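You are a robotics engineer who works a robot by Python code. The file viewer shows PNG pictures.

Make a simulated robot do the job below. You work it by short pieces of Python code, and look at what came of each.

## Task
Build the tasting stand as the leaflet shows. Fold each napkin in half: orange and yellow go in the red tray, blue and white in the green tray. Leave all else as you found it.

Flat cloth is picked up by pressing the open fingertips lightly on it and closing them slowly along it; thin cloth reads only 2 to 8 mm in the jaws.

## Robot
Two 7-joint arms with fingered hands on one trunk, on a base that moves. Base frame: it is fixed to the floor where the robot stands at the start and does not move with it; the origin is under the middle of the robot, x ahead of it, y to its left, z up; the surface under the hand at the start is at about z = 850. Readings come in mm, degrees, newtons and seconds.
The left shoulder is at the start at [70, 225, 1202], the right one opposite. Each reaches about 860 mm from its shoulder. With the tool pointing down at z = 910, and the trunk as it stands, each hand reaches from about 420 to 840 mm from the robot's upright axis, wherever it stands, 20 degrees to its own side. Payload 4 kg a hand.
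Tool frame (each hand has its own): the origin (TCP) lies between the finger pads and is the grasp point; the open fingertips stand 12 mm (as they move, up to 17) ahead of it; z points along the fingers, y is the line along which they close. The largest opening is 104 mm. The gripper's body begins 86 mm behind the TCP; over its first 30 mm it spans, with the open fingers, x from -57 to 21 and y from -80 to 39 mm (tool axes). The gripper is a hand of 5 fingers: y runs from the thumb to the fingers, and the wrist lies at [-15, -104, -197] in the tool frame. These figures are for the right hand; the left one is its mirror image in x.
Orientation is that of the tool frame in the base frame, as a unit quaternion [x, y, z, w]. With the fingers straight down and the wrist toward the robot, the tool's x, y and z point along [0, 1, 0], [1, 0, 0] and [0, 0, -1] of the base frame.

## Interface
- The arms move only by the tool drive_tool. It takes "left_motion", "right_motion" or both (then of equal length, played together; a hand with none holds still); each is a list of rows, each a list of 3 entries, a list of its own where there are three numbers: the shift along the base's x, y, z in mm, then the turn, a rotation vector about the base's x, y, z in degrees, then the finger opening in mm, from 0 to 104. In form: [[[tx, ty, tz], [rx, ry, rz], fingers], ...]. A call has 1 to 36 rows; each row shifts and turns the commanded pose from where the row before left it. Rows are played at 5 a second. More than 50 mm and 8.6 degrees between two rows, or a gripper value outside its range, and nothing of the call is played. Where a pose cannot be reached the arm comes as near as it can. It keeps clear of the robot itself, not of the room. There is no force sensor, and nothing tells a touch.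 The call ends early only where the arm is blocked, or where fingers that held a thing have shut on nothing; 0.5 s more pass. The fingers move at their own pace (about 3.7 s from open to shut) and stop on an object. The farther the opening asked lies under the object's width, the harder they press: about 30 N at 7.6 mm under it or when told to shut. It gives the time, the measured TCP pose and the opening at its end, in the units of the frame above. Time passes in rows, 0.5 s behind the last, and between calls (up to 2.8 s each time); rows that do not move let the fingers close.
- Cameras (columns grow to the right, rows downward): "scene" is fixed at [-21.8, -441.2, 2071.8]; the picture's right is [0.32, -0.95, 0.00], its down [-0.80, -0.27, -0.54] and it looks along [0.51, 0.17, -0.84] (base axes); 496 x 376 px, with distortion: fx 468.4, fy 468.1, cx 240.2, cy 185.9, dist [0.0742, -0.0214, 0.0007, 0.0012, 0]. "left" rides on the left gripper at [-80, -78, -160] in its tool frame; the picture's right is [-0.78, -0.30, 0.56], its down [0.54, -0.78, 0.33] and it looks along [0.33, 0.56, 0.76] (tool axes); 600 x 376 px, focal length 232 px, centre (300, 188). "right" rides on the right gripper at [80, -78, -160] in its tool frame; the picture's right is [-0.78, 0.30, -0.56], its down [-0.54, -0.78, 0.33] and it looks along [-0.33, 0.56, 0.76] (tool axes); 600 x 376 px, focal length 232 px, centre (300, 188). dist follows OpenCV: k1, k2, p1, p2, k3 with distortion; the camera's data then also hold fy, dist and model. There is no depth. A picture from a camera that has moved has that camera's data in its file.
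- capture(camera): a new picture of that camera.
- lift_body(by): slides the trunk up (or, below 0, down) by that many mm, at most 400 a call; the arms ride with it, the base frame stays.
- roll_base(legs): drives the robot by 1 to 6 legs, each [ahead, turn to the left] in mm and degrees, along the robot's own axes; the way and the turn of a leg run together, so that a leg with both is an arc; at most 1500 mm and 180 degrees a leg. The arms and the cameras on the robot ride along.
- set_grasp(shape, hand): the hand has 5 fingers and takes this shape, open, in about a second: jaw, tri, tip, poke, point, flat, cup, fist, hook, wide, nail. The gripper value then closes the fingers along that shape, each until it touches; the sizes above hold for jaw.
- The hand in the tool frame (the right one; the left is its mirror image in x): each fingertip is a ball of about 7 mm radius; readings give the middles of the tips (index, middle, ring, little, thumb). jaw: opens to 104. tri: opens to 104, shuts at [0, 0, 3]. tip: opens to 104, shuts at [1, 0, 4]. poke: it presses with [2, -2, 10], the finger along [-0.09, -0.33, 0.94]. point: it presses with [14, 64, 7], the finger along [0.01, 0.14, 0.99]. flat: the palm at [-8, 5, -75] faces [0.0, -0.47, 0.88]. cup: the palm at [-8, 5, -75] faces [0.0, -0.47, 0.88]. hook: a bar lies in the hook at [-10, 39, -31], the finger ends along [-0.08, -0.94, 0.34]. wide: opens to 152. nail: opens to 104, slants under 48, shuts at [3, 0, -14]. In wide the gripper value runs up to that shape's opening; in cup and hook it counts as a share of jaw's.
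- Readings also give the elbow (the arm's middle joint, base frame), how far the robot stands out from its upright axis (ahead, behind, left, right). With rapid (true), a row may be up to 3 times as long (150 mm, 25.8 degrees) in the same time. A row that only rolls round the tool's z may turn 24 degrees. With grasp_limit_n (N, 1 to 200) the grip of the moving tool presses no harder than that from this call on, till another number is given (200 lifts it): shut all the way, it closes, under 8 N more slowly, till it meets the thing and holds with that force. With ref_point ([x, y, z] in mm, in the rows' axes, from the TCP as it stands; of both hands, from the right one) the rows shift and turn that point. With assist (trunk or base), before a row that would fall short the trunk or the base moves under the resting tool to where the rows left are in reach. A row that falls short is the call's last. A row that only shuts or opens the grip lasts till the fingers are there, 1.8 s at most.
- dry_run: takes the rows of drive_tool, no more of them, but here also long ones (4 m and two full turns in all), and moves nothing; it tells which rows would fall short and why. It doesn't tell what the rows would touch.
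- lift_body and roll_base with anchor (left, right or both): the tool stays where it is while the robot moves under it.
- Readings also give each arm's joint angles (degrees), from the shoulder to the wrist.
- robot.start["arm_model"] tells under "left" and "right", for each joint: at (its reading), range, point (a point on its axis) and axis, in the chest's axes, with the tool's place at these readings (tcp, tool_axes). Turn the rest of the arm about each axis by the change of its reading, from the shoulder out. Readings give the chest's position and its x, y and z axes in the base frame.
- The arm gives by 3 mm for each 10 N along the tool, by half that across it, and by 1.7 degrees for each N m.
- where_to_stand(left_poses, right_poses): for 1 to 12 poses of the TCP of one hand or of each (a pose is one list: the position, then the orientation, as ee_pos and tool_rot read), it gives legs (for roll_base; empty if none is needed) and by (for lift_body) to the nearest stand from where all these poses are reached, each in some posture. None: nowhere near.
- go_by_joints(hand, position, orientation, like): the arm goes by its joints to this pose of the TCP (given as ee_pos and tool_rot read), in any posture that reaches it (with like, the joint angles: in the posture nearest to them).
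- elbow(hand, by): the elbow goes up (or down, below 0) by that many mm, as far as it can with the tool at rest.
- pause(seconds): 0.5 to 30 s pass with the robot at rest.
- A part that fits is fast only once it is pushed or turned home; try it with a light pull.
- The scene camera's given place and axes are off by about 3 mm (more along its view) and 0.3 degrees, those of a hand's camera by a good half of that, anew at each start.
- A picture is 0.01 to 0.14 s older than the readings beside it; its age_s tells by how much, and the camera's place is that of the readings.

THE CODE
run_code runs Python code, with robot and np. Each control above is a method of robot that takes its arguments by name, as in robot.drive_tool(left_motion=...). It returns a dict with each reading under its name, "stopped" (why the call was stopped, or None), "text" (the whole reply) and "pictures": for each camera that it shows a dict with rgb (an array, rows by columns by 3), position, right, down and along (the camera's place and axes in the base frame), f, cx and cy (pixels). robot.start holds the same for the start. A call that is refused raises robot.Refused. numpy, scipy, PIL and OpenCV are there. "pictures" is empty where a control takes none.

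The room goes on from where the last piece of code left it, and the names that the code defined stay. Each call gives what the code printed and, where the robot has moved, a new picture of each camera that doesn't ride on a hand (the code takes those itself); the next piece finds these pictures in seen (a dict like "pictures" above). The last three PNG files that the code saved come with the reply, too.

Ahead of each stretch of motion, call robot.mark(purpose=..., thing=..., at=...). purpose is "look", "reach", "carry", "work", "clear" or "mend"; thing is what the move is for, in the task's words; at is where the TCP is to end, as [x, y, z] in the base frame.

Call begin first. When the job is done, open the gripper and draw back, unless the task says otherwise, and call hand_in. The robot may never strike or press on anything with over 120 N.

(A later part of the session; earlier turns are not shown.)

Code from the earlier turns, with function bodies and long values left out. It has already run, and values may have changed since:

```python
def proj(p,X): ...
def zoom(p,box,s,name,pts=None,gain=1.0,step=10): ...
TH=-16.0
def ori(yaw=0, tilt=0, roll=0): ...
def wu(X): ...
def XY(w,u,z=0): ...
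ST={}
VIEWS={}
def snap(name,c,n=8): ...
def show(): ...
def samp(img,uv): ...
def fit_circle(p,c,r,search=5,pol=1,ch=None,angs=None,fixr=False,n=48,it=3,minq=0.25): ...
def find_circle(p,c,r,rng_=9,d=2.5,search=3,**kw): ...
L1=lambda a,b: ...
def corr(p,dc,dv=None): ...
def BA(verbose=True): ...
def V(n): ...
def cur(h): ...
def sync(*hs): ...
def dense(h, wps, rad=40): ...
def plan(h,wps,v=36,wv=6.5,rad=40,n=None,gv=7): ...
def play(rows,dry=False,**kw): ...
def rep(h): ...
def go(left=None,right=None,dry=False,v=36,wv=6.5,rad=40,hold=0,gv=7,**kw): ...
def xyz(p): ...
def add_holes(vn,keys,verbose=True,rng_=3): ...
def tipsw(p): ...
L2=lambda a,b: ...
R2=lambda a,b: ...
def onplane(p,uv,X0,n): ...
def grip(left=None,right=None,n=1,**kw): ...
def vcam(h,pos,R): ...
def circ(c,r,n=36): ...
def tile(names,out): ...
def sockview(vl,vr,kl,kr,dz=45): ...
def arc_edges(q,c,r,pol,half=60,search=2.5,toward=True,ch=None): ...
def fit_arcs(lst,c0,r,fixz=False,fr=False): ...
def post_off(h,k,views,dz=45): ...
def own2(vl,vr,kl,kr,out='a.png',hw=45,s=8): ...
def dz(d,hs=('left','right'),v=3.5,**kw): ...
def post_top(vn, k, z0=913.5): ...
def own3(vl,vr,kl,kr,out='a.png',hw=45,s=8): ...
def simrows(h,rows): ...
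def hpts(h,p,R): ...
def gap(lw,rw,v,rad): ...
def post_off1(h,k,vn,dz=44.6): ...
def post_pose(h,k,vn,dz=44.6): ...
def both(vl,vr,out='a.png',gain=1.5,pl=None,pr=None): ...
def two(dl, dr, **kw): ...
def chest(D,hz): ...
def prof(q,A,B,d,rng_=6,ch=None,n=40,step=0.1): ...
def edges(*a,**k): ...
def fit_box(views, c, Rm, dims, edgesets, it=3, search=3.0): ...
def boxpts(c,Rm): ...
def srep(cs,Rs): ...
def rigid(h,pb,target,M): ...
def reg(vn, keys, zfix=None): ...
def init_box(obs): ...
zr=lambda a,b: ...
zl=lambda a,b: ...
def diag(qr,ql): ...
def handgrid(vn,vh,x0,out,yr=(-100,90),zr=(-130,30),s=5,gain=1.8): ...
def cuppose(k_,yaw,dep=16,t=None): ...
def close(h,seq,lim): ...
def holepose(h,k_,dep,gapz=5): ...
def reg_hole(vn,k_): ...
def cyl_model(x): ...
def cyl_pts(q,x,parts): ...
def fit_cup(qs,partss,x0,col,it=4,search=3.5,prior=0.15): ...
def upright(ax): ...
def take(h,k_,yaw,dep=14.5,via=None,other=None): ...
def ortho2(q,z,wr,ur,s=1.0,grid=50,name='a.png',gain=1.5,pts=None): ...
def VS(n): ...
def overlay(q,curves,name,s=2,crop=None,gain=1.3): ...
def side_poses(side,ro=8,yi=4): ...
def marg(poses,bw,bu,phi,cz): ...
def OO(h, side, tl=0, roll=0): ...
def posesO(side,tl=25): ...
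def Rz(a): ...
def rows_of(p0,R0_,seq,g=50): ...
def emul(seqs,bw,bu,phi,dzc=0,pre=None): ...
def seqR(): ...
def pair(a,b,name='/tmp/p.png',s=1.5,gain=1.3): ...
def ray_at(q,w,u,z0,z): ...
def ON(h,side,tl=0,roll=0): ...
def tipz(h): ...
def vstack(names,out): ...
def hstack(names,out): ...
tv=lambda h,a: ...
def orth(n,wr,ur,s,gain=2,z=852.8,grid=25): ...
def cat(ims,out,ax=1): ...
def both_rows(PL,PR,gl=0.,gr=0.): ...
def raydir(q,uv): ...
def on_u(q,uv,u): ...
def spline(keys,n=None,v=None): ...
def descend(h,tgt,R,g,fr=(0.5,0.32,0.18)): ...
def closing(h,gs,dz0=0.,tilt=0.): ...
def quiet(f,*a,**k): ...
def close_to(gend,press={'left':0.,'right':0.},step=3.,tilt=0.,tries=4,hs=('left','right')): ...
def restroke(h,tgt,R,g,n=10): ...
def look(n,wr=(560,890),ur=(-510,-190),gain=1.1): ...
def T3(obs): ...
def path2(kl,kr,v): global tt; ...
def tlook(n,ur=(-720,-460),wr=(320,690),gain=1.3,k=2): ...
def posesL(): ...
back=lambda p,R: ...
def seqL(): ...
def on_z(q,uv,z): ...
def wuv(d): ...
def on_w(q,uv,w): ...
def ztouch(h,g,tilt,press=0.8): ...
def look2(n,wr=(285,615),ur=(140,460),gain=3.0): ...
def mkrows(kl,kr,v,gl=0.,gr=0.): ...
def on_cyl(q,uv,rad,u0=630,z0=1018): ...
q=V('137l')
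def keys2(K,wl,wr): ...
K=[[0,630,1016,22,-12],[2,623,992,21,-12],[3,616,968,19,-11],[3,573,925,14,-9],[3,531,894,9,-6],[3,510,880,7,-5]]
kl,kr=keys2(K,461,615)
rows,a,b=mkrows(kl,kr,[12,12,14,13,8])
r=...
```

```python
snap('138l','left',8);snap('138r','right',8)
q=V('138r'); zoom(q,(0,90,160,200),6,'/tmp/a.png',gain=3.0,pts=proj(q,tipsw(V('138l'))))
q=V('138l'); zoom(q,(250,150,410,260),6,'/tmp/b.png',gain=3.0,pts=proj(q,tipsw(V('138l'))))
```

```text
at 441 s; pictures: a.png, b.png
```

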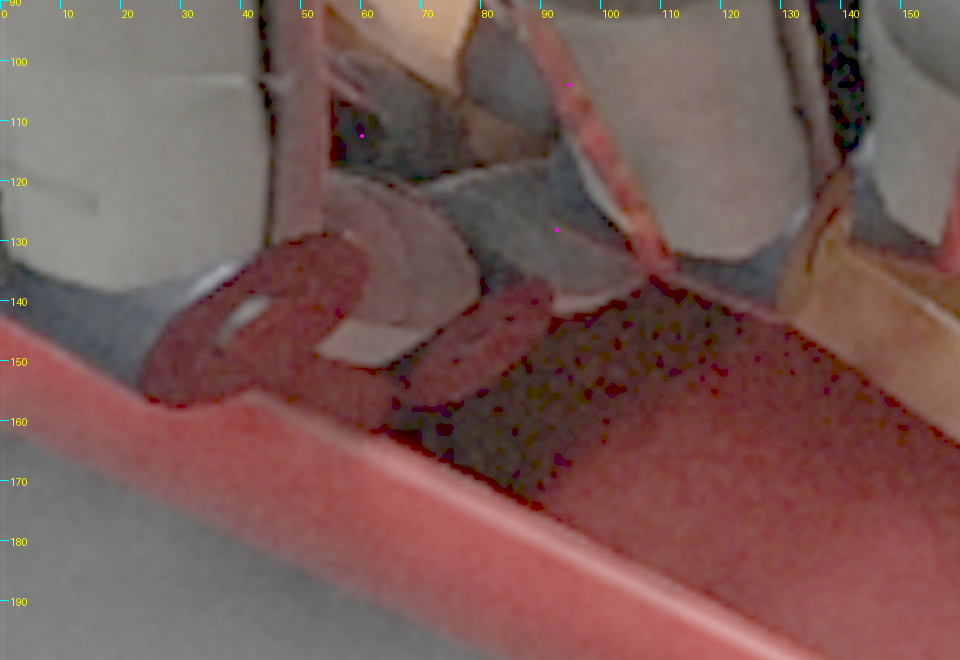

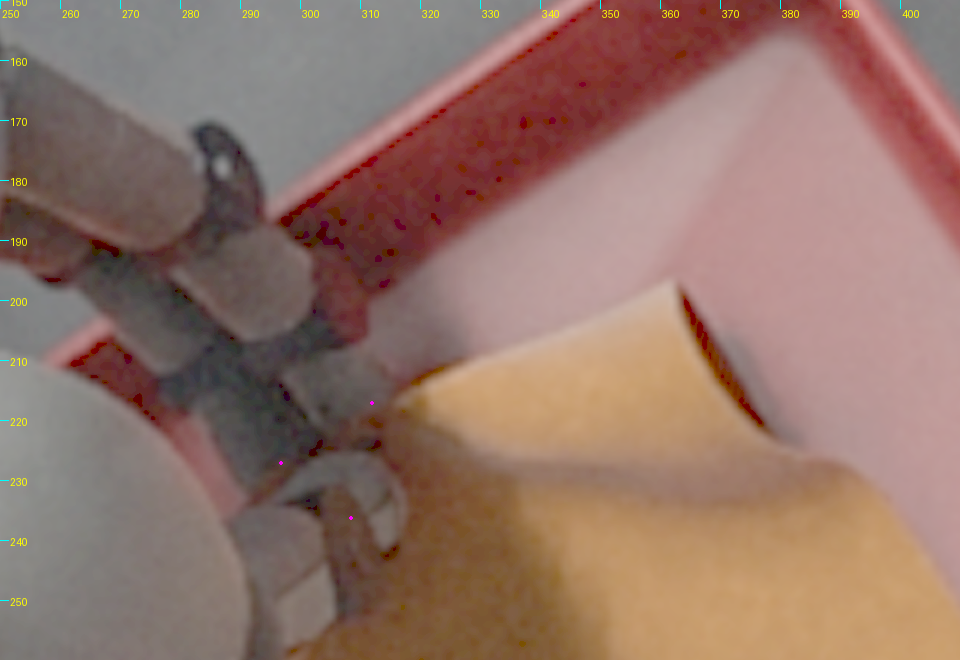

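```python
q=V('138r')
print('DIP',on_w(q,(80,147),479),'PIP',on_w(q,(42,143),480), on_w(q,(25,156),480), on_w(q,(69,157),479))
print('rim',on_z(q,(70,164),884),on_z(q,(20,151),884),on_z(q,(120,194),884))
q=V('138l')
print('DIP',on_w(q,(306,200),448.5),'PIP',on_w(q,(288,180),447.5))
print('rim',on_z(q,(297,186),884),on_z(q,(345,153),884))
```

```text
DIP [479.  483.4 884.8] PIP [480.  465.5 909.2] [480.  458.3 908.1] [479.  476.5 883.3]
rim [482.1 473.2 884. ] [465.1 468.  884. ] [507.9 470.9 884. ]
DIP [448.5 490.7 889.7] PIP [447.5 478.2 909.7]
rim [453.4 471.3 884. ] [403.3 471.6 884. ]
at 441 s; pictures: none, as the robot has not moved
```

```python
seqk=[(510,880.5,7,-5,15),(510,883,7,-5,19),(509.5,887,7,-4,22),(507,895,7,-3,22),(503,905,7,-2,23),(498,920,7,-1,26),(491,942,7,0,30),(483,962,7,0,34)]
PL=[(XY(464+max(0,z-905)*0.25,u,z),ori(TH-90,tl,0),g) for u,z,tr,tl,g in seqk]
PR=[(XY(618+max(0,z-905)*0.25,u,z),ori(TH+90,tr,0),g) for u,z,tr,tl,g in seqk]
robot.mark(purpose='clear',thing='orange napkin',at=[float(x) for x in PL[-1][0]])
r=play(both_rows(PL,PR))
tlook(139,ur=(440,700),wr=(350,710))
```

```text
left wuz [478.6 483.1] 962.0 err [0.3 0.  0. ] [-0.02 -0.11 -0.1 ] grip 32.1 q [64.0, 37.0, -76.0, 83.0, 107.0, -83.0, -89.0]
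right wuz [632.4 482.9] 961.6 err [ 0.1 -0.1 -0.4] [ 0.09  0.17 -0.23] grip 32.1 q [66.0, 22.0, -84.0, 82.0, 59.0, -41.0, 13.0]
at 444 s; pictures: scene, p.png, b.png
```

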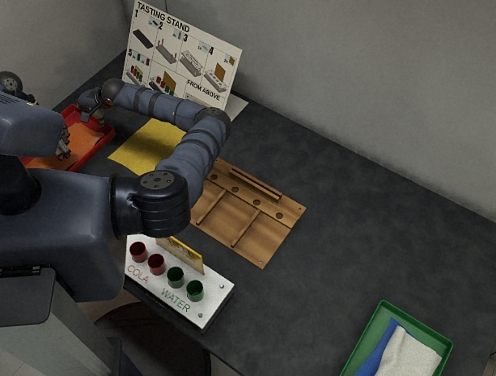

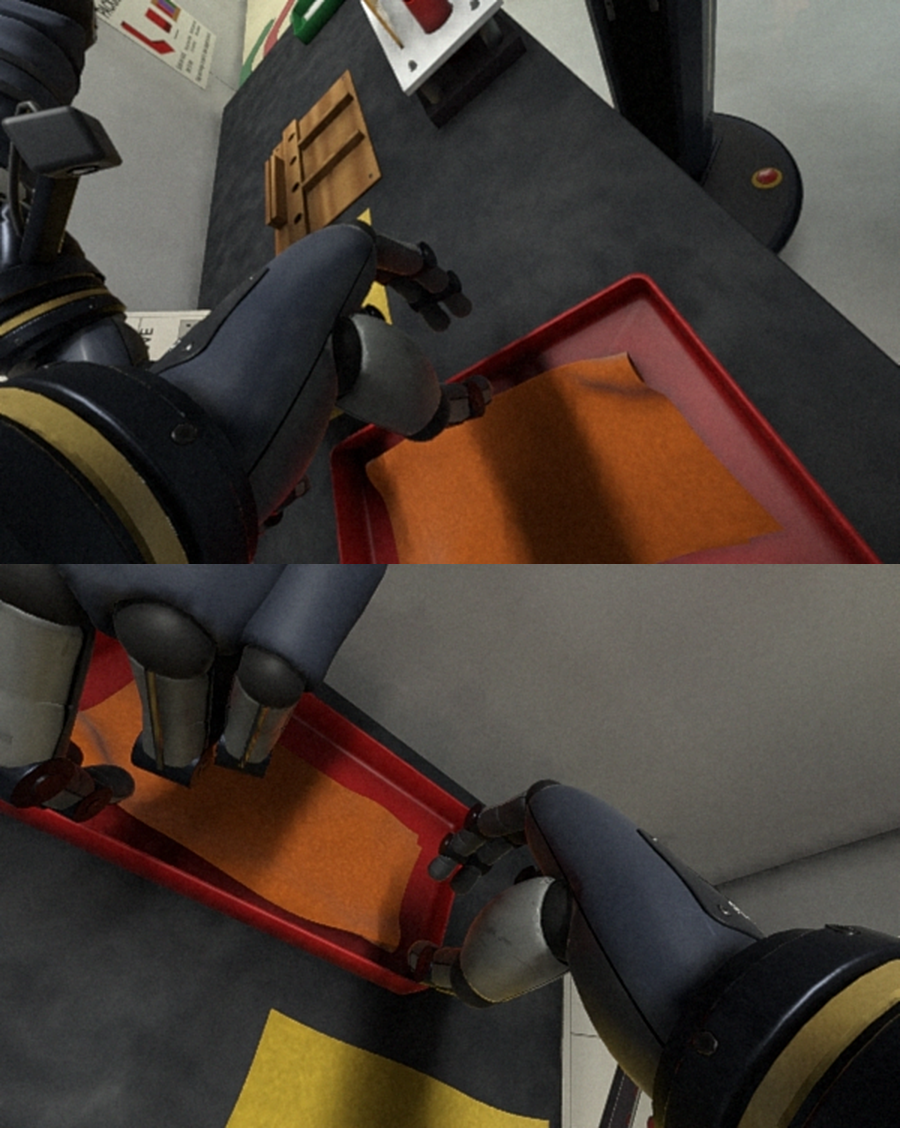

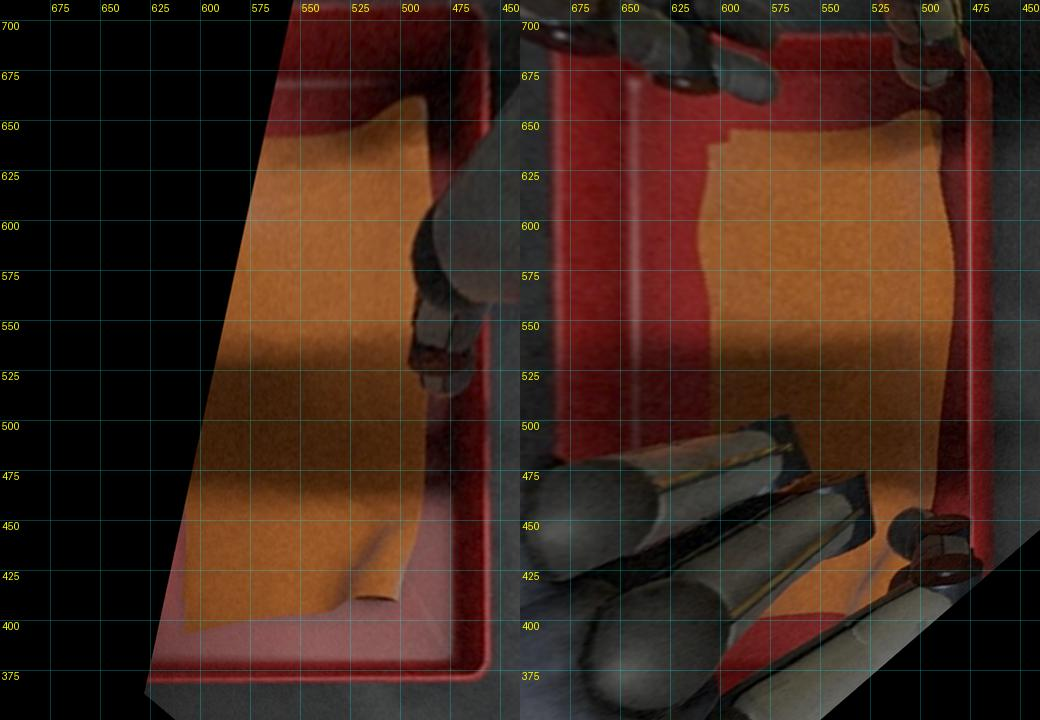

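```python
snap('139s','scene',4)
cat([orth('139s',(560,890),(140,460),2,gain=1.2),orth('139r',(560,890),(140,460),2,gain=1.2)],'/tmp/b.png',1)
Rl=ori(TH-90,0.3,0); Rr=ori(TH+90,0.3,0)
kl=[[478.5,483,962,0,0],[540,410,965,0,0],[610,322,935,0.3,0],[627,299,900,0.3,0]]
kr=[[632.3,483,962,7,0],[705,410,965,5,0],[792,318,935,1,0],[811,299,900,0.3,0]]
rows,a,b=mkrows(kl,kr,[26,28,15],43,43)
for h in rows:
    for i,x in enumerate(rows[h]): x[2]=float(min(43,34+3*(i+1)))
r=play(rows,dry=True); print(len(a))
```

```text
every row is in reach
left fingertips at the last pose, as now bent (base frame): [[670.0, 94.0, 896.0], [687.0, 89.0, 896.0], [711.0, 115.0, 956.0], [723.0, 114.0, 962.0], [692.0, 139.0, 897.0]]
right fingertips at the last pose, as now bent (base frame): [[861.0, 89.0, 896.0], [877.0, 84.0, 896.0], [884.0, 50.0, 955.0], [894.0, 46.0, 961.0], [856.0, 39.0, 896.0]]
12
at 444 s; pictures: scene, b.png
```

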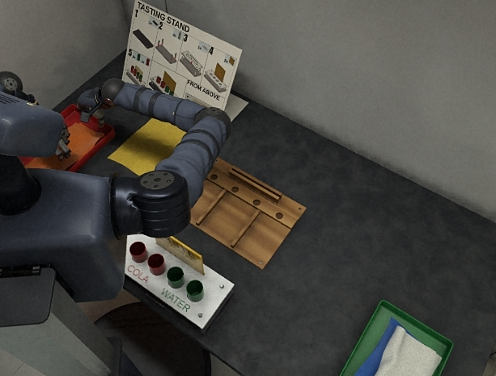

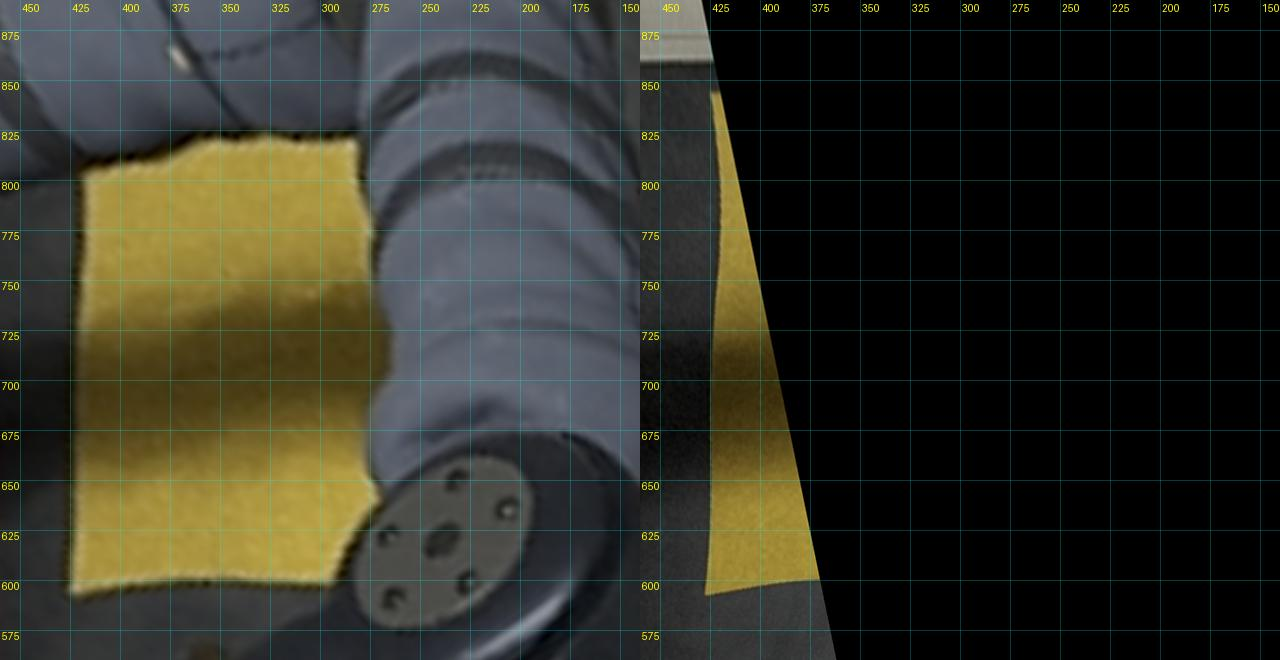

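```python
robot.mark(purpose='reach',thing='yellow napkin',at=[float(x) for x in XY(627,299,900)])
r=play(rows)
look(140,wr=(560,890),ur=(140,460))
pair('140l','140r',gain=1.3)
```

```text
left wuz [628.2 298.8] 899.1 err [ 1.1 -0.5 -0.9] [-0.05 -0.04 -0.1 ] grip 41.0 q [62.0, 0.0, -82.0, 54.0, 101.0, -73.0, -84.0]
right wuz [811.4 299.3] 899.5 err [ 0.5  0.1 -0.5] [-0.08 -0.06  0.02] grip 41.0 q [60.0, 42.0, -78.0, 70.0, 93.0, -41.0, -35.0]
left wuz [628.2 298.8] 899.1 err [ 1.1 -0.5 -0.9] [-0.05 -0.04 -0.1 ] grip 41.0 q [62.0, 0.0, -82.0, 54.0, 101.0, -73.0, -84.0]
left [895.4 895.4 896. ] [[-9.8, 28.6, 3.9], [9.3, 28.1, 3.9], [24.9, -7.0, -56.1], [35.5, -9.5, -62.7], [-0.1, -28.6, 2.9]]
right wuz [811.4 299.3] 899.5 err [ 0.5  0.1 -0.5] [-0.08 -0.06  0.02] grip 41.0 q [60.0, 42.0, -78.0, 70.0, 93.0, -41.0, -35.0]
right [895.7 895.6 895.9] [[7.2, 27.7, 3.9], [-9.3, 29.3, 4.0], [-25.2, -7.7, -56.3], [-35.9, -8.9, -61.4], [0.0, -29.3, 3.5]]
at 447 s; pictures: scene, a.png, b.png, p.png
```

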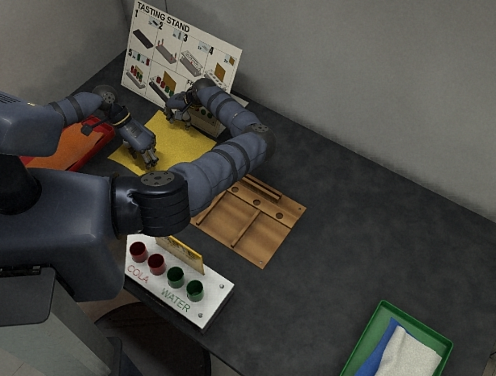

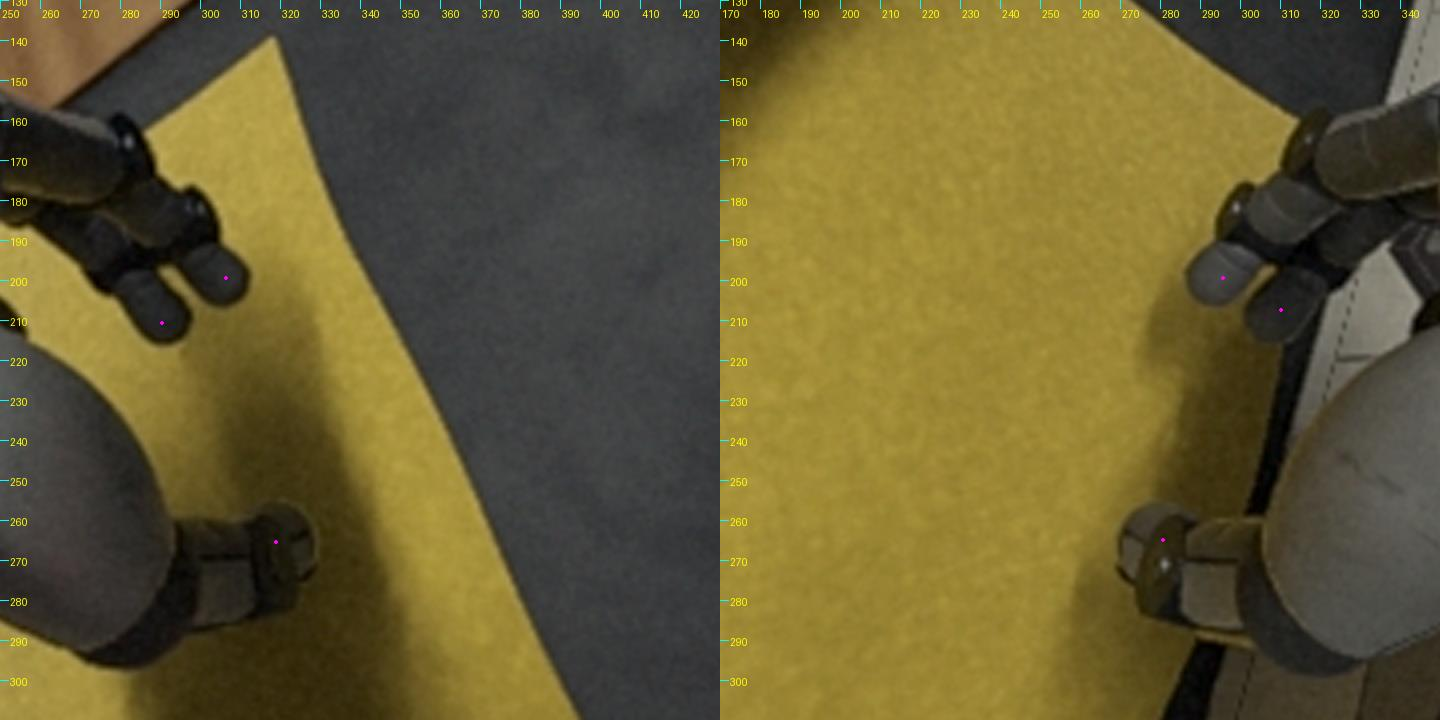

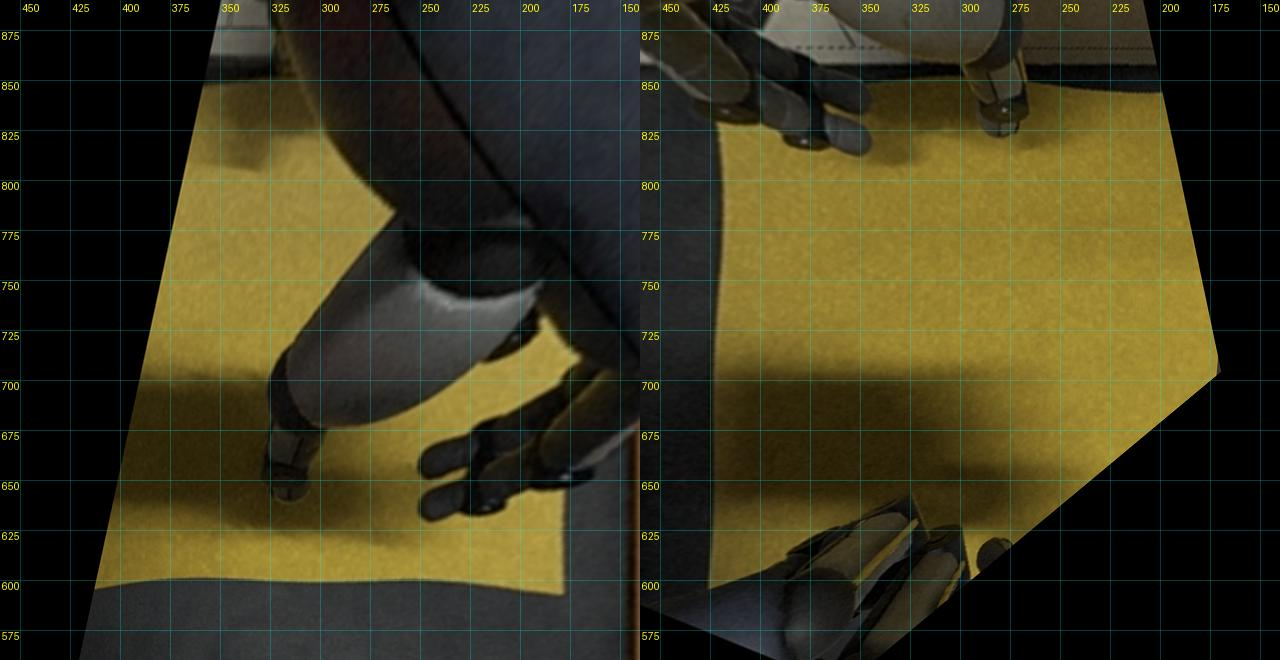

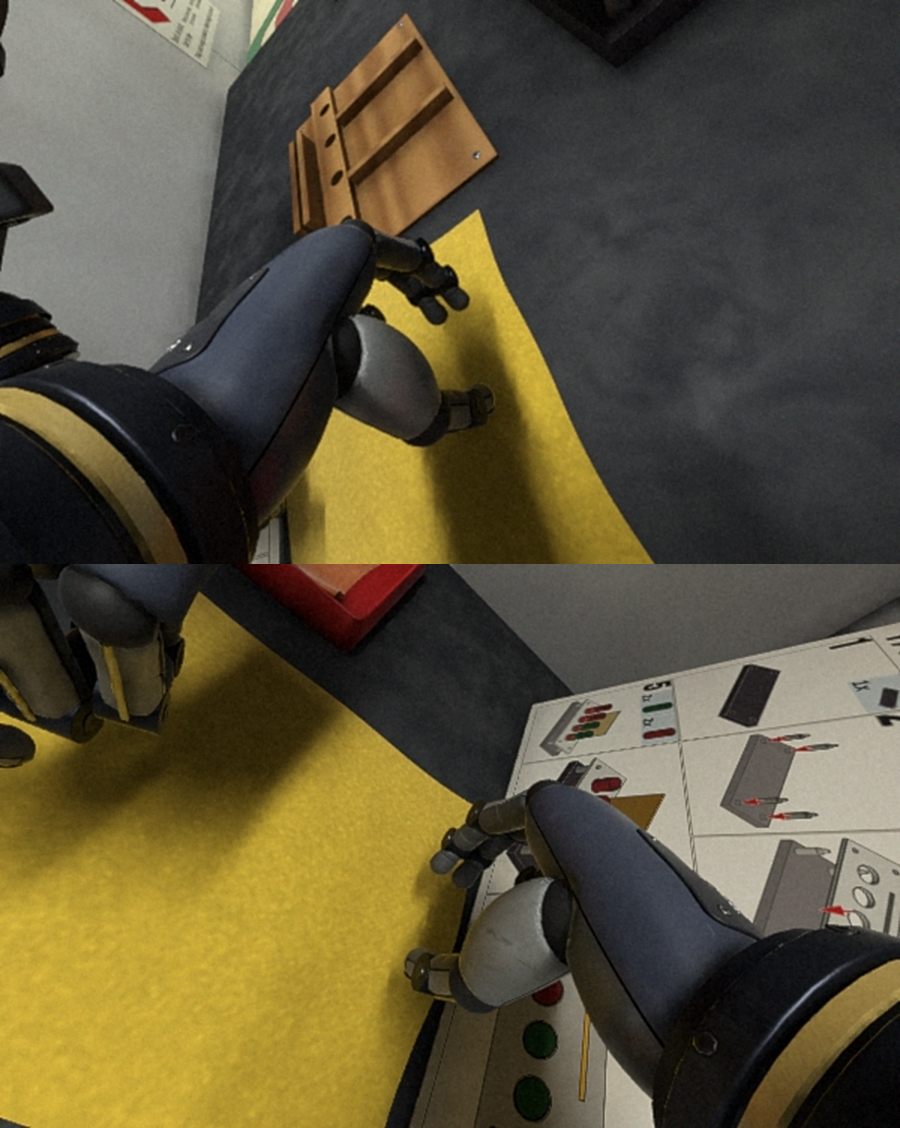

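```python
names=[n for n,p in VIEWS.items() if p.get('cam')=='scene']; print(names)
def yedge(n,ws=(627,705,811)):
    q=VS(n); out=[]
    for w in ws:
        us=np.arange(150,450,0.5); P=np.array([XY(w,u,852.8) for u in us]); uv=proj(q,P)
        import cv2
        im=q['rgb'].astype(np.float32); c=cv2.remap(im,uv[:,0][None].astype(np.float32),uv[:,1][None].astype(np.float32),cv2.INTER_LINEAR)[0]
        y=(c[:,0]+c[:,1])/2-c[:,2]; m=y>0.55*np.percentile(y,70)
        out.append((w,us[m][0],us[m][-1]))
    return out
for n in names[:6]:
    try: print(n,yedge(n))
    except Exception as e: print(n,e)
```

```text
['0s', '1s', '2s', '12s', '19s', '25s', '40s', '58s', '70s', '71s', '105s', '107s', '109s', '118s', '120s', '137s', '139s']
0s [(627, np.float64(177.0), np.float64(334.0)), (705, np.float64(171.0), np.float64(313.0)), (811, np.float64(173.0), np.float64(417.0))]
1s [(627, np.float64(177.5), np.float64(386.5)), (705, np.float64(150.0), np.float64(437.0)), (811, np.float64(168.0), np.float64(424.0))]
2s [(627, np.float64(178.0), np.float64(397.0)), (705, np.float64(171.5), np.float64(316.0)), (811, np.float64(166.5), np.float64(427.0))]
12s [(627, np.float64(177.5), np.float64(421.5)), (705, np.float64(171.0), np.float64(421.0)), (811, np.float64(173.0), np.float64(417.0))]
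19s [(627, np.float64(178.5), np.float64(422.5)), (705, np.float64(270.0), np.float64(409.5)), (811, np.float64(173.0), np.float64(355.0))]
25s [(627, np.float64(177.0), np.float64(281.5)), (705, np.float64(171.0), np.float64(421.0)), (811, np.float64(173.0), np.float64(417.0))]
at 447 s; pictures: none, as the robot has not moved
```

```python
Rl=ori(TH-90+1.5,0.4,0); Rr=ori(TH+90+1.5,0.0,0)
PL=[(XY(626.5,300.8,z),Rl,43) for z in (888,876,868,864,861.9)]
PR=[(XY(811,296.7,z),Rr,43) for z in (888,876,868,864,862.0)]
robot.mark(purpose='reach',thing='yellow napkin',at=[float(x) for x in PL[-1][0]])
r=play(both_rows(PL,PR))
for h in ('left','right'): print(tipz(h),ST[h+'_fingertips'])
```

```text
left wuz [626.5 300.6] 862.8 err [-0.  -0.2  0.9] [ 0.03 -0.17 -0.09] grip 41.1 q [59.0, -2.0, -82.0, 48.0, 99.0, -70.0, -88.0]
right wuz [811.4 296.9] 863.4 err [0.4 0.  1.4] [ 0.14  0.21 -0.09] grip 41.7 q [57.0, 39.0, -78.0, 64.0, 98.0, -40.0, -43.0]
[859.  859.1 859.7] [[-9.8, 28.6, 3.9], [9.3, 28.1, 3.9], [24.9, -7.0, -56.1], [35.5, -9.5, -62.7], [-0.1, -28.6, 2.9]]
[859.6 859.2 859.9] [[7.2, 27.7, 3.9], [-8.7, 27.8, 4.2], [-25.2, -7.7, -56.3], [-35.9, -8.9, -61.4], [0.0, -29.3, 3.5]]
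at 448 s; pictures: scene
```

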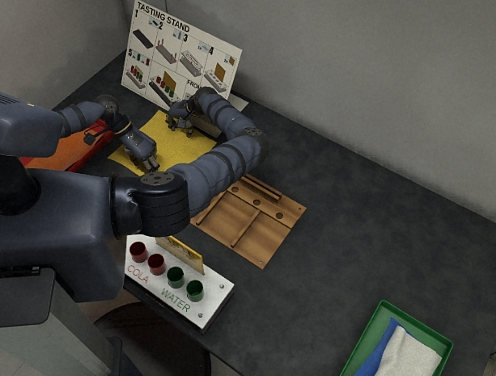

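```python
PL=[];PR=[]
for g in (40,40,37,37,34,34,31,31,28,28,25,25,22,22):
    s=(43-g)*0.22
    PL.append((XY(626.5,300.8-s,861.7),ori(TH-90+1.5,0.3,0),g)); PR.append((XY(811,296.7+s,862.1),ori(TH+90+1.5,0.2,0),g))
robot.mark(purpose='reach',thing='yellow napkin',at=[float(x) for x in PL[-1][0]])
r=play(both_rows(PL,PR))
look2(141,wr=(560,890),ur=(140,460),gain=2.0)
```

```text
STOPPED: stopped in row 14 (right hand): the held thing left the tool; the commanded pose is now the measured one
time_s: 452.2
left_ee_pos: [684.4, 112.3, 862.8]
left_tool_rot: [0.992, -0.126, 0.0, 0.004]
left_gripper_width: 22.4
left_shape: tri
left_fingertips: [[-8.5, 17.0, 4.6], [9.6, 17.8, 4.4], [25.1, -7.2, -55.6], [35.5, -8.3, -62.5], [0.0, -20.3, 3.1]]
left_joint angles: [58.9, -1.8, -81.8, 48.6, 99.1, -70.3, -87.2]
left_elbow: [455.0, 341.0, 1143.0]
right_ee_pos: [862.9, 66.1, 863.1]
right_tool_rot: [0.127, 0.992, 0.001, -0.002]
right_gripper_width: 21.4
right_shape: tri
right_fingertips: [[9.5, 17.7, 3.3], [-8.8, 17.0, 3.7], [-24.9, -7.6, -55.4], [-35.9, -8.9, -61.4], [0.1, -17.4, 2.8]]
right_joint angles: [57.5, 38.4, -78.4, 62.9, 97.3, -39.9, -43.0]
right_elbow: [643.0, -242.0, 1169.0]
left joints allow a turn about the tool's z of: [20.0, -160.0]
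right joints allow a turn about the tool's z of: [10.0, -40.0]
trunk travel left (down, up): [-806.0, 134.0]
robot x, y, heading: [205.6, 24.5, 22.9]
stands out: [690.0, 270.0, 310.0, 480.0]
chest position: [205.1, 23.9, 1310.5]
chest axes: [[0.9218, 0.3878, 0.0003], [-0.3878, 0.9218, 0.0], [-0.0003, -0.0001, 1.0]]
stopped in row 14 (right hand): the held thing left the tool; the commanded pose is now the measured one
left wuz [626.9 296.6] 862.8 err [0.5 0.3 1.1] [-0.16 -0.02  0.02] grip 22.4 q [59.0, -2.0, -82.0, 49.0, 99.0, -70.0, -87.0]
right wuz [811.3 301.4] 863.1 err [ 0.3 -0.   1. ] [-0.05  0.26 -0.09] grip 21.4 q [58.0, 38.0, -78.0, 63.0, 97.0, -40.0, -43.0]
left wuz [626.9 296.6] 862.8 err [0.5 0.3 1.1] [-0.16 -0.02  0.02] grip 22.4 q [59.0, -2.0, -82.0, 49.0, 99.0, -70.0, -87.0]
left [858.3 858.6 859.5] [[-8.5, 17.0, 4.6], [9.6, 17.8, 4.4], [25.1, -7.2, -55.6], [35.5, -8.3, -62.5], [0.0, -20.3, 3.1]]
right wuz [811.3 301.4] 863.1 err [ 0.3 -0.   1. ] [-0.05  0.26 -0.09] grip 21.4 q [58.0, 38.0, -78.0, 63.0, 97.0, -40.0, -43.0]
right [859.9 859.4 860.3] [[9.5, 17.7, 3.3], [-8.8, 17.0, 3.7], [-24.9, -7.6, -55.4], [-35.9, -8.9, -61.4], [0.1, -17.4, 2.8]]
at 452 s; pictures: scene, b.png, a.png
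```

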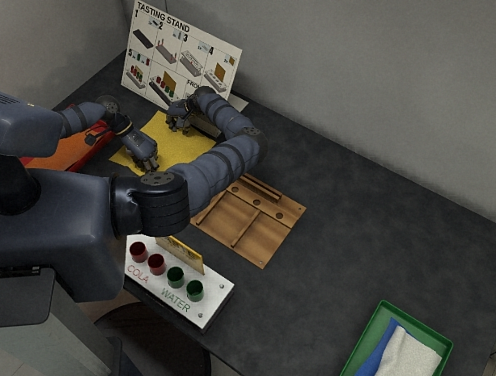

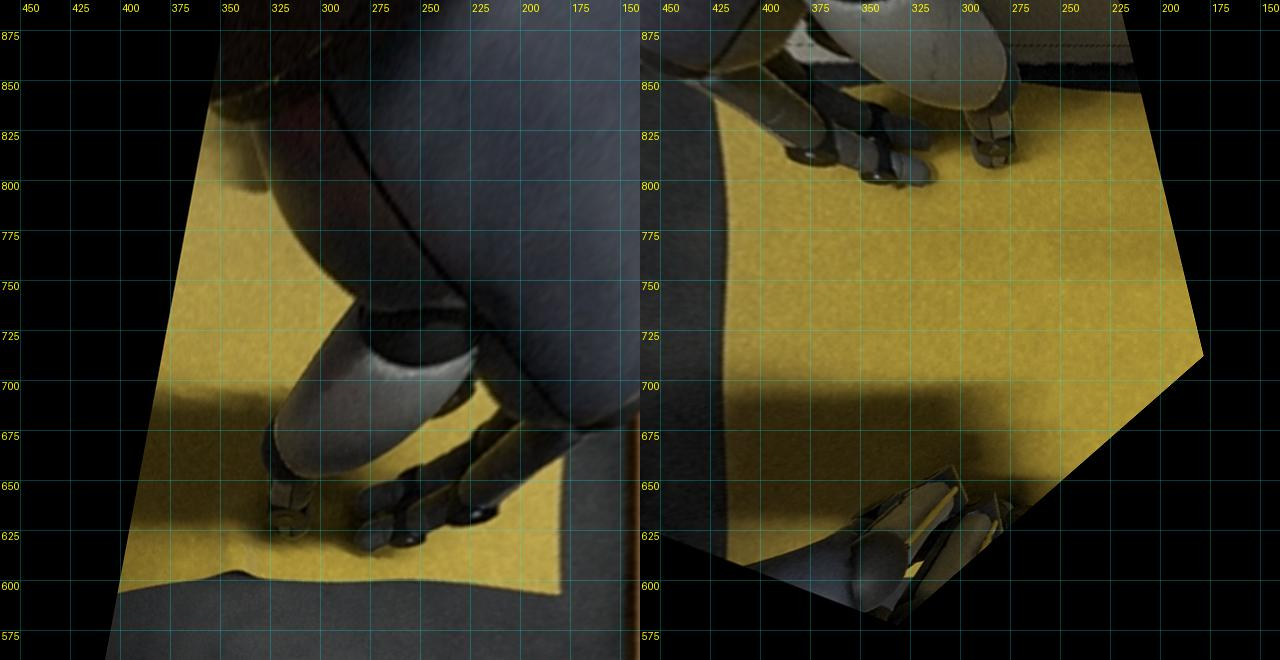

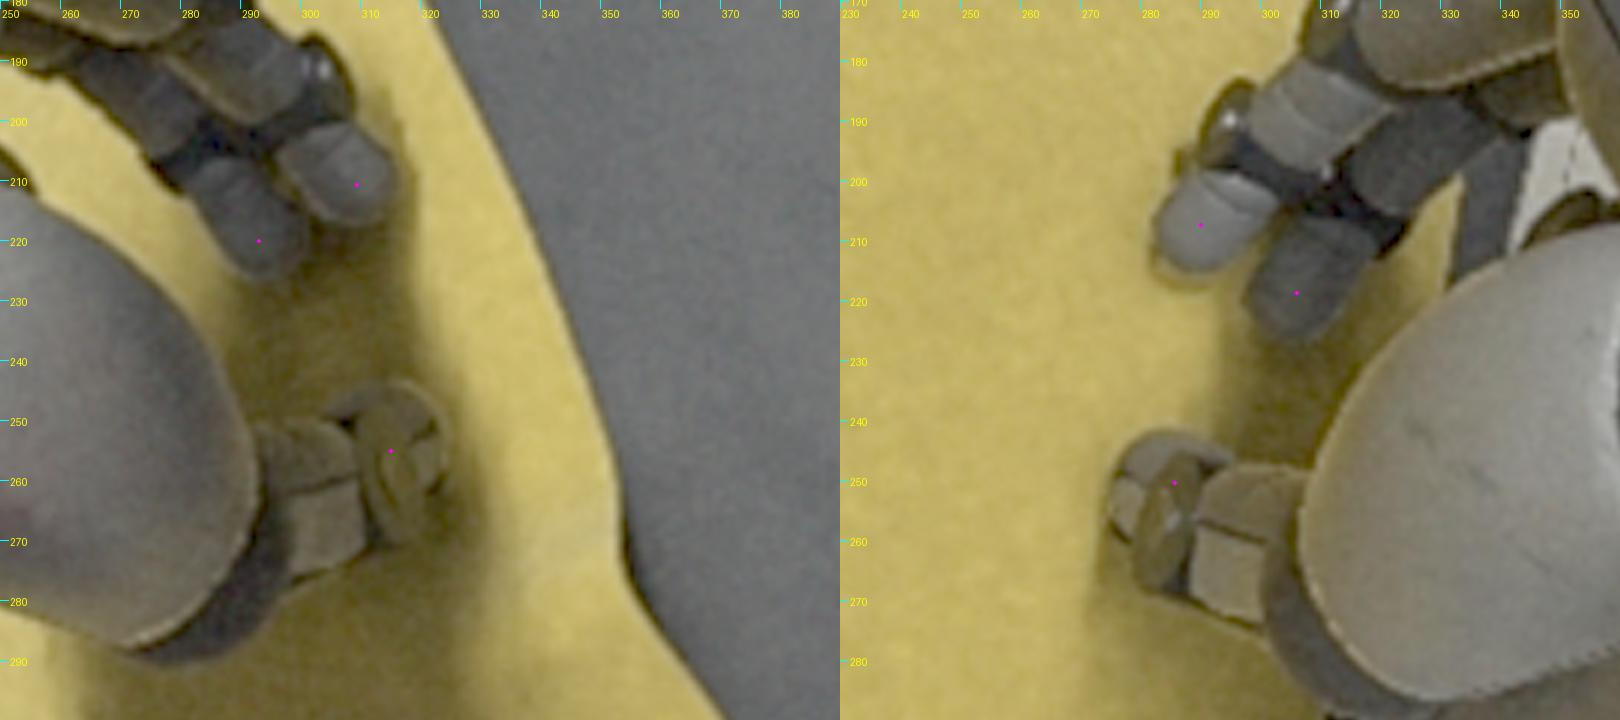

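```python
sync()
PL=[];PR=[]
for gl,gr in zip((22,22,19,19,16,16,13,13,13),(26,22,19,19,16,16,13,13,13)):
    sl=(22-gl)*0.6; sr=(22-min(gr,22))*0.6
    PL.append((XY(626.7,296.4-sl,862.0),ori(TH-90+1.5,0.6,0),gl)); PR.append((XY(811,301.4+sr,862.4),ori(TH+90+1.5,0.6,0),gr))
robot.mark(purpose='reach',thing='yellow napkin',at=[float(x) for x in PL[-1][0]])
r=play(both_rows(PL,PR))
look2(142,wr=(560,890),ur=(140,460),gain=2.0)
```

```text
left wuz [626.3 291.3] 862.8 err [-0.3  0.4  0.8] [ 0.24 -0.11 -0.09] grip 12.6 q [59.0, -2.0, -82.0, 49.0, 99.0, -70.0, -86.0]
right wuz [811.5 306.9] 863.2 err [ 0.5 -0.1  0.8] [ 0.21  0.05 -0.09] grip 12.2 q [57.0, 38.0, -78.0, 62.0, 98.0, -40.0, -44.0]
left wuz [626.3 291.3] 862.8 err [-0.3  0.4  0.8] [ 0.24 -0.11 -0.09] grip 12.6 q [59.0, -2.0, -82.0, 49.0, 99.0, -70.0, -86.0]
left [859.6 859.4 859.6] [[-9.2, 14.4, 3.3], [9.7, 13.0, 3.5], [24.5, -7.1, -55.8], [35.5, -8.3, -62.5], [0.1, -15.3, 3.1]]
right wuz [811.5 306.9] 863.2 err [ 0.5 -0.1  0.8] [ 0.21  0.05 -0.09] grip 12.2 q [57.0, 38.0, -78.0, 62.0, 98.0, -40.0, -44.0]
right [859.6 859.4 861. ] [[7.4, 12.2, 3.8], [-8.8, 13.1, 4.0], [-25.0, -7.1, -56.1], [-35.9, -8.9, -61.4], [0.4, -12.8, 2.0]]
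at 455 s; pictures: scene, b.png, a.png
```

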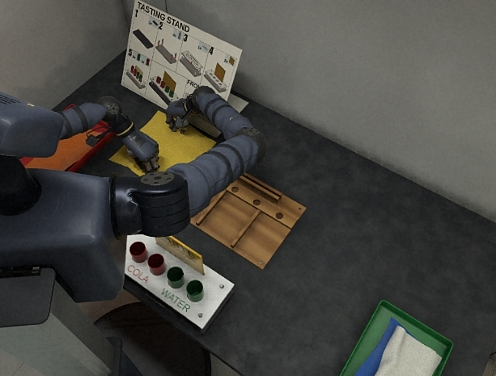

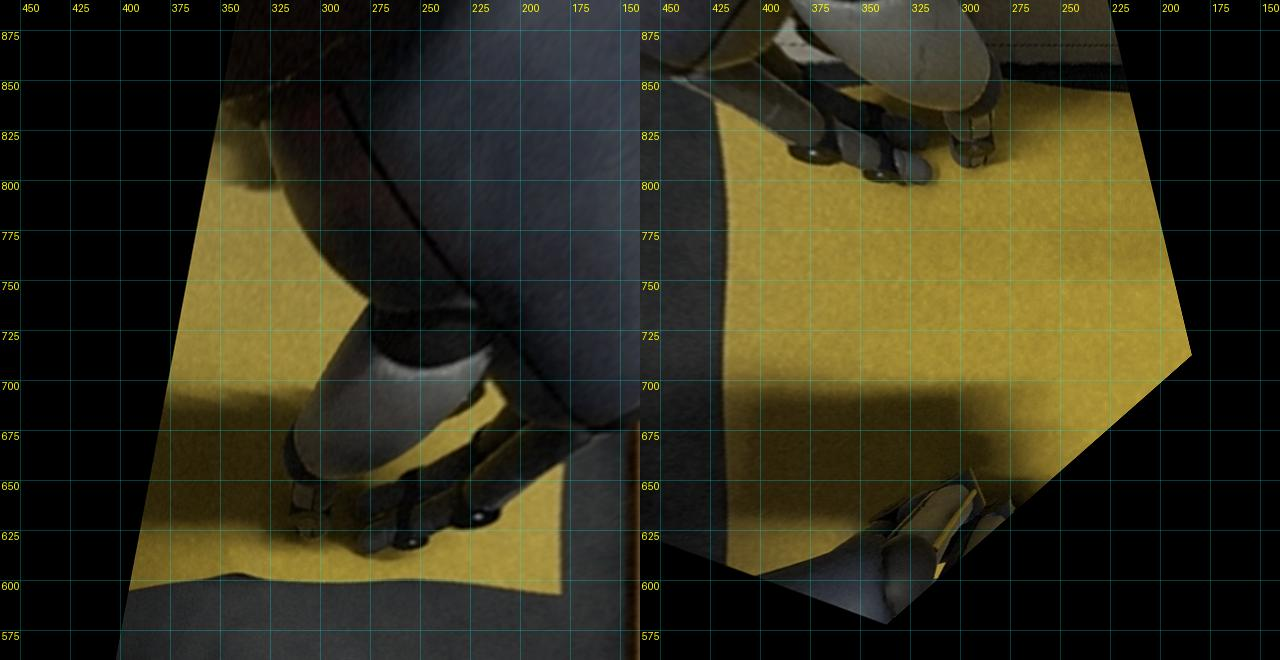

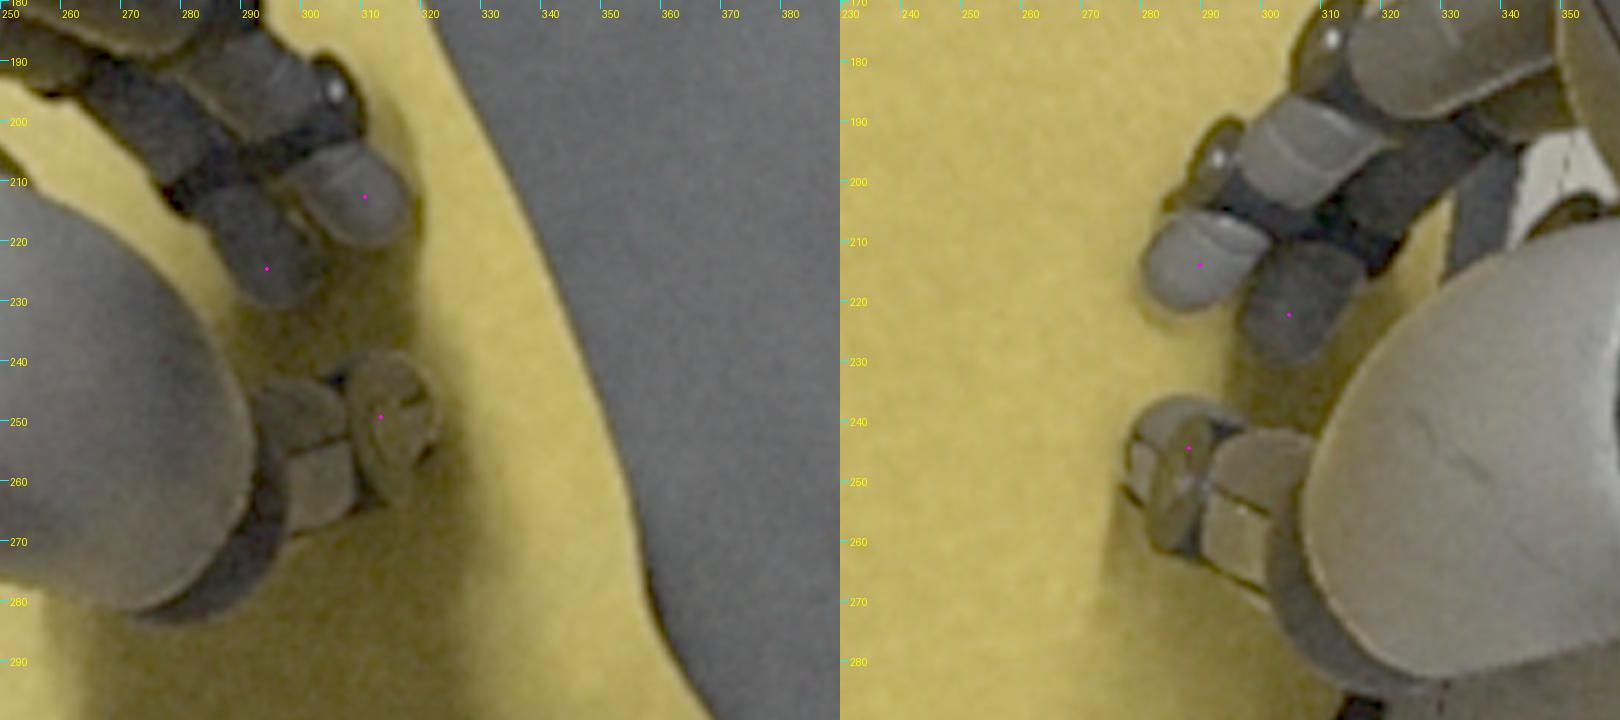

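```python
Rl=ori(TH-90+1,0.3,0); Rr=ori(TH+90+1,0.1,0)
tl=XY(628,300,861.5); tr=XY(810,297.5,861.9)
robot.mark(purpose='mend',thing='yellow napkin',at=[float(x) for x in tl])
r=play({'left':restroke('left',tl,Rl,52,n=5),'right':restroke('right',tr,Rr,52,n=5)})
look2(143,wr=(560,890),ur=(140,460),gain=2.0)
```

```text
left wuz [627.9 300.1] 862.6 err [-0.1  0.1  1.1] [-0.07 -0.15 -0.06] grip 52.0 q [59.0, -2.0, -81.0, 47.0, 99.0, -71.0, -88.0]
right wuz [810.1 297.7] 863.4 err [0.2 0.2 1.5] [0.05 0.24 0.05] grip 50.3 q [57.0, 39.0, -78.0, 64.0, 96.0, -40.0, -42.0]
left wuz [627.9 300.1] 862.6 err [-0.1  0.1  1.1] [-0.07 -0.15 -0.06] grip 52.0 q [59.0, -2.0, -81.0, 47.0, 99.0, -71.0, -88.0]
left [858.3 859.4 859.1] [[-9.1, 32.6, 4.5], [9.8, 33.5, 3.4], [24.5, -7.1, -55.8], [35.5, -8.3, -62.5], [-0.4, -35.2, 3.3]]
right wuz [810.1 297.7] 863.4 err [0.2 0.2 1.5] [0.05 0.24 0.05] grip 50.3 q [57.0, 39.0, -78.0, 64.0, 96.0, -40.0, -42.0]
right [859.2 859.9 861.1] [[8.6, 32.5, 4.3], [-9.0, 33.8, 3.5], [-25.0, -7.1, -56.1], [-35.9, -8.9, -61.4], [0.2, -34.0, 2.3]]
at 457 s; pictures: scene, b.png, a.png
```

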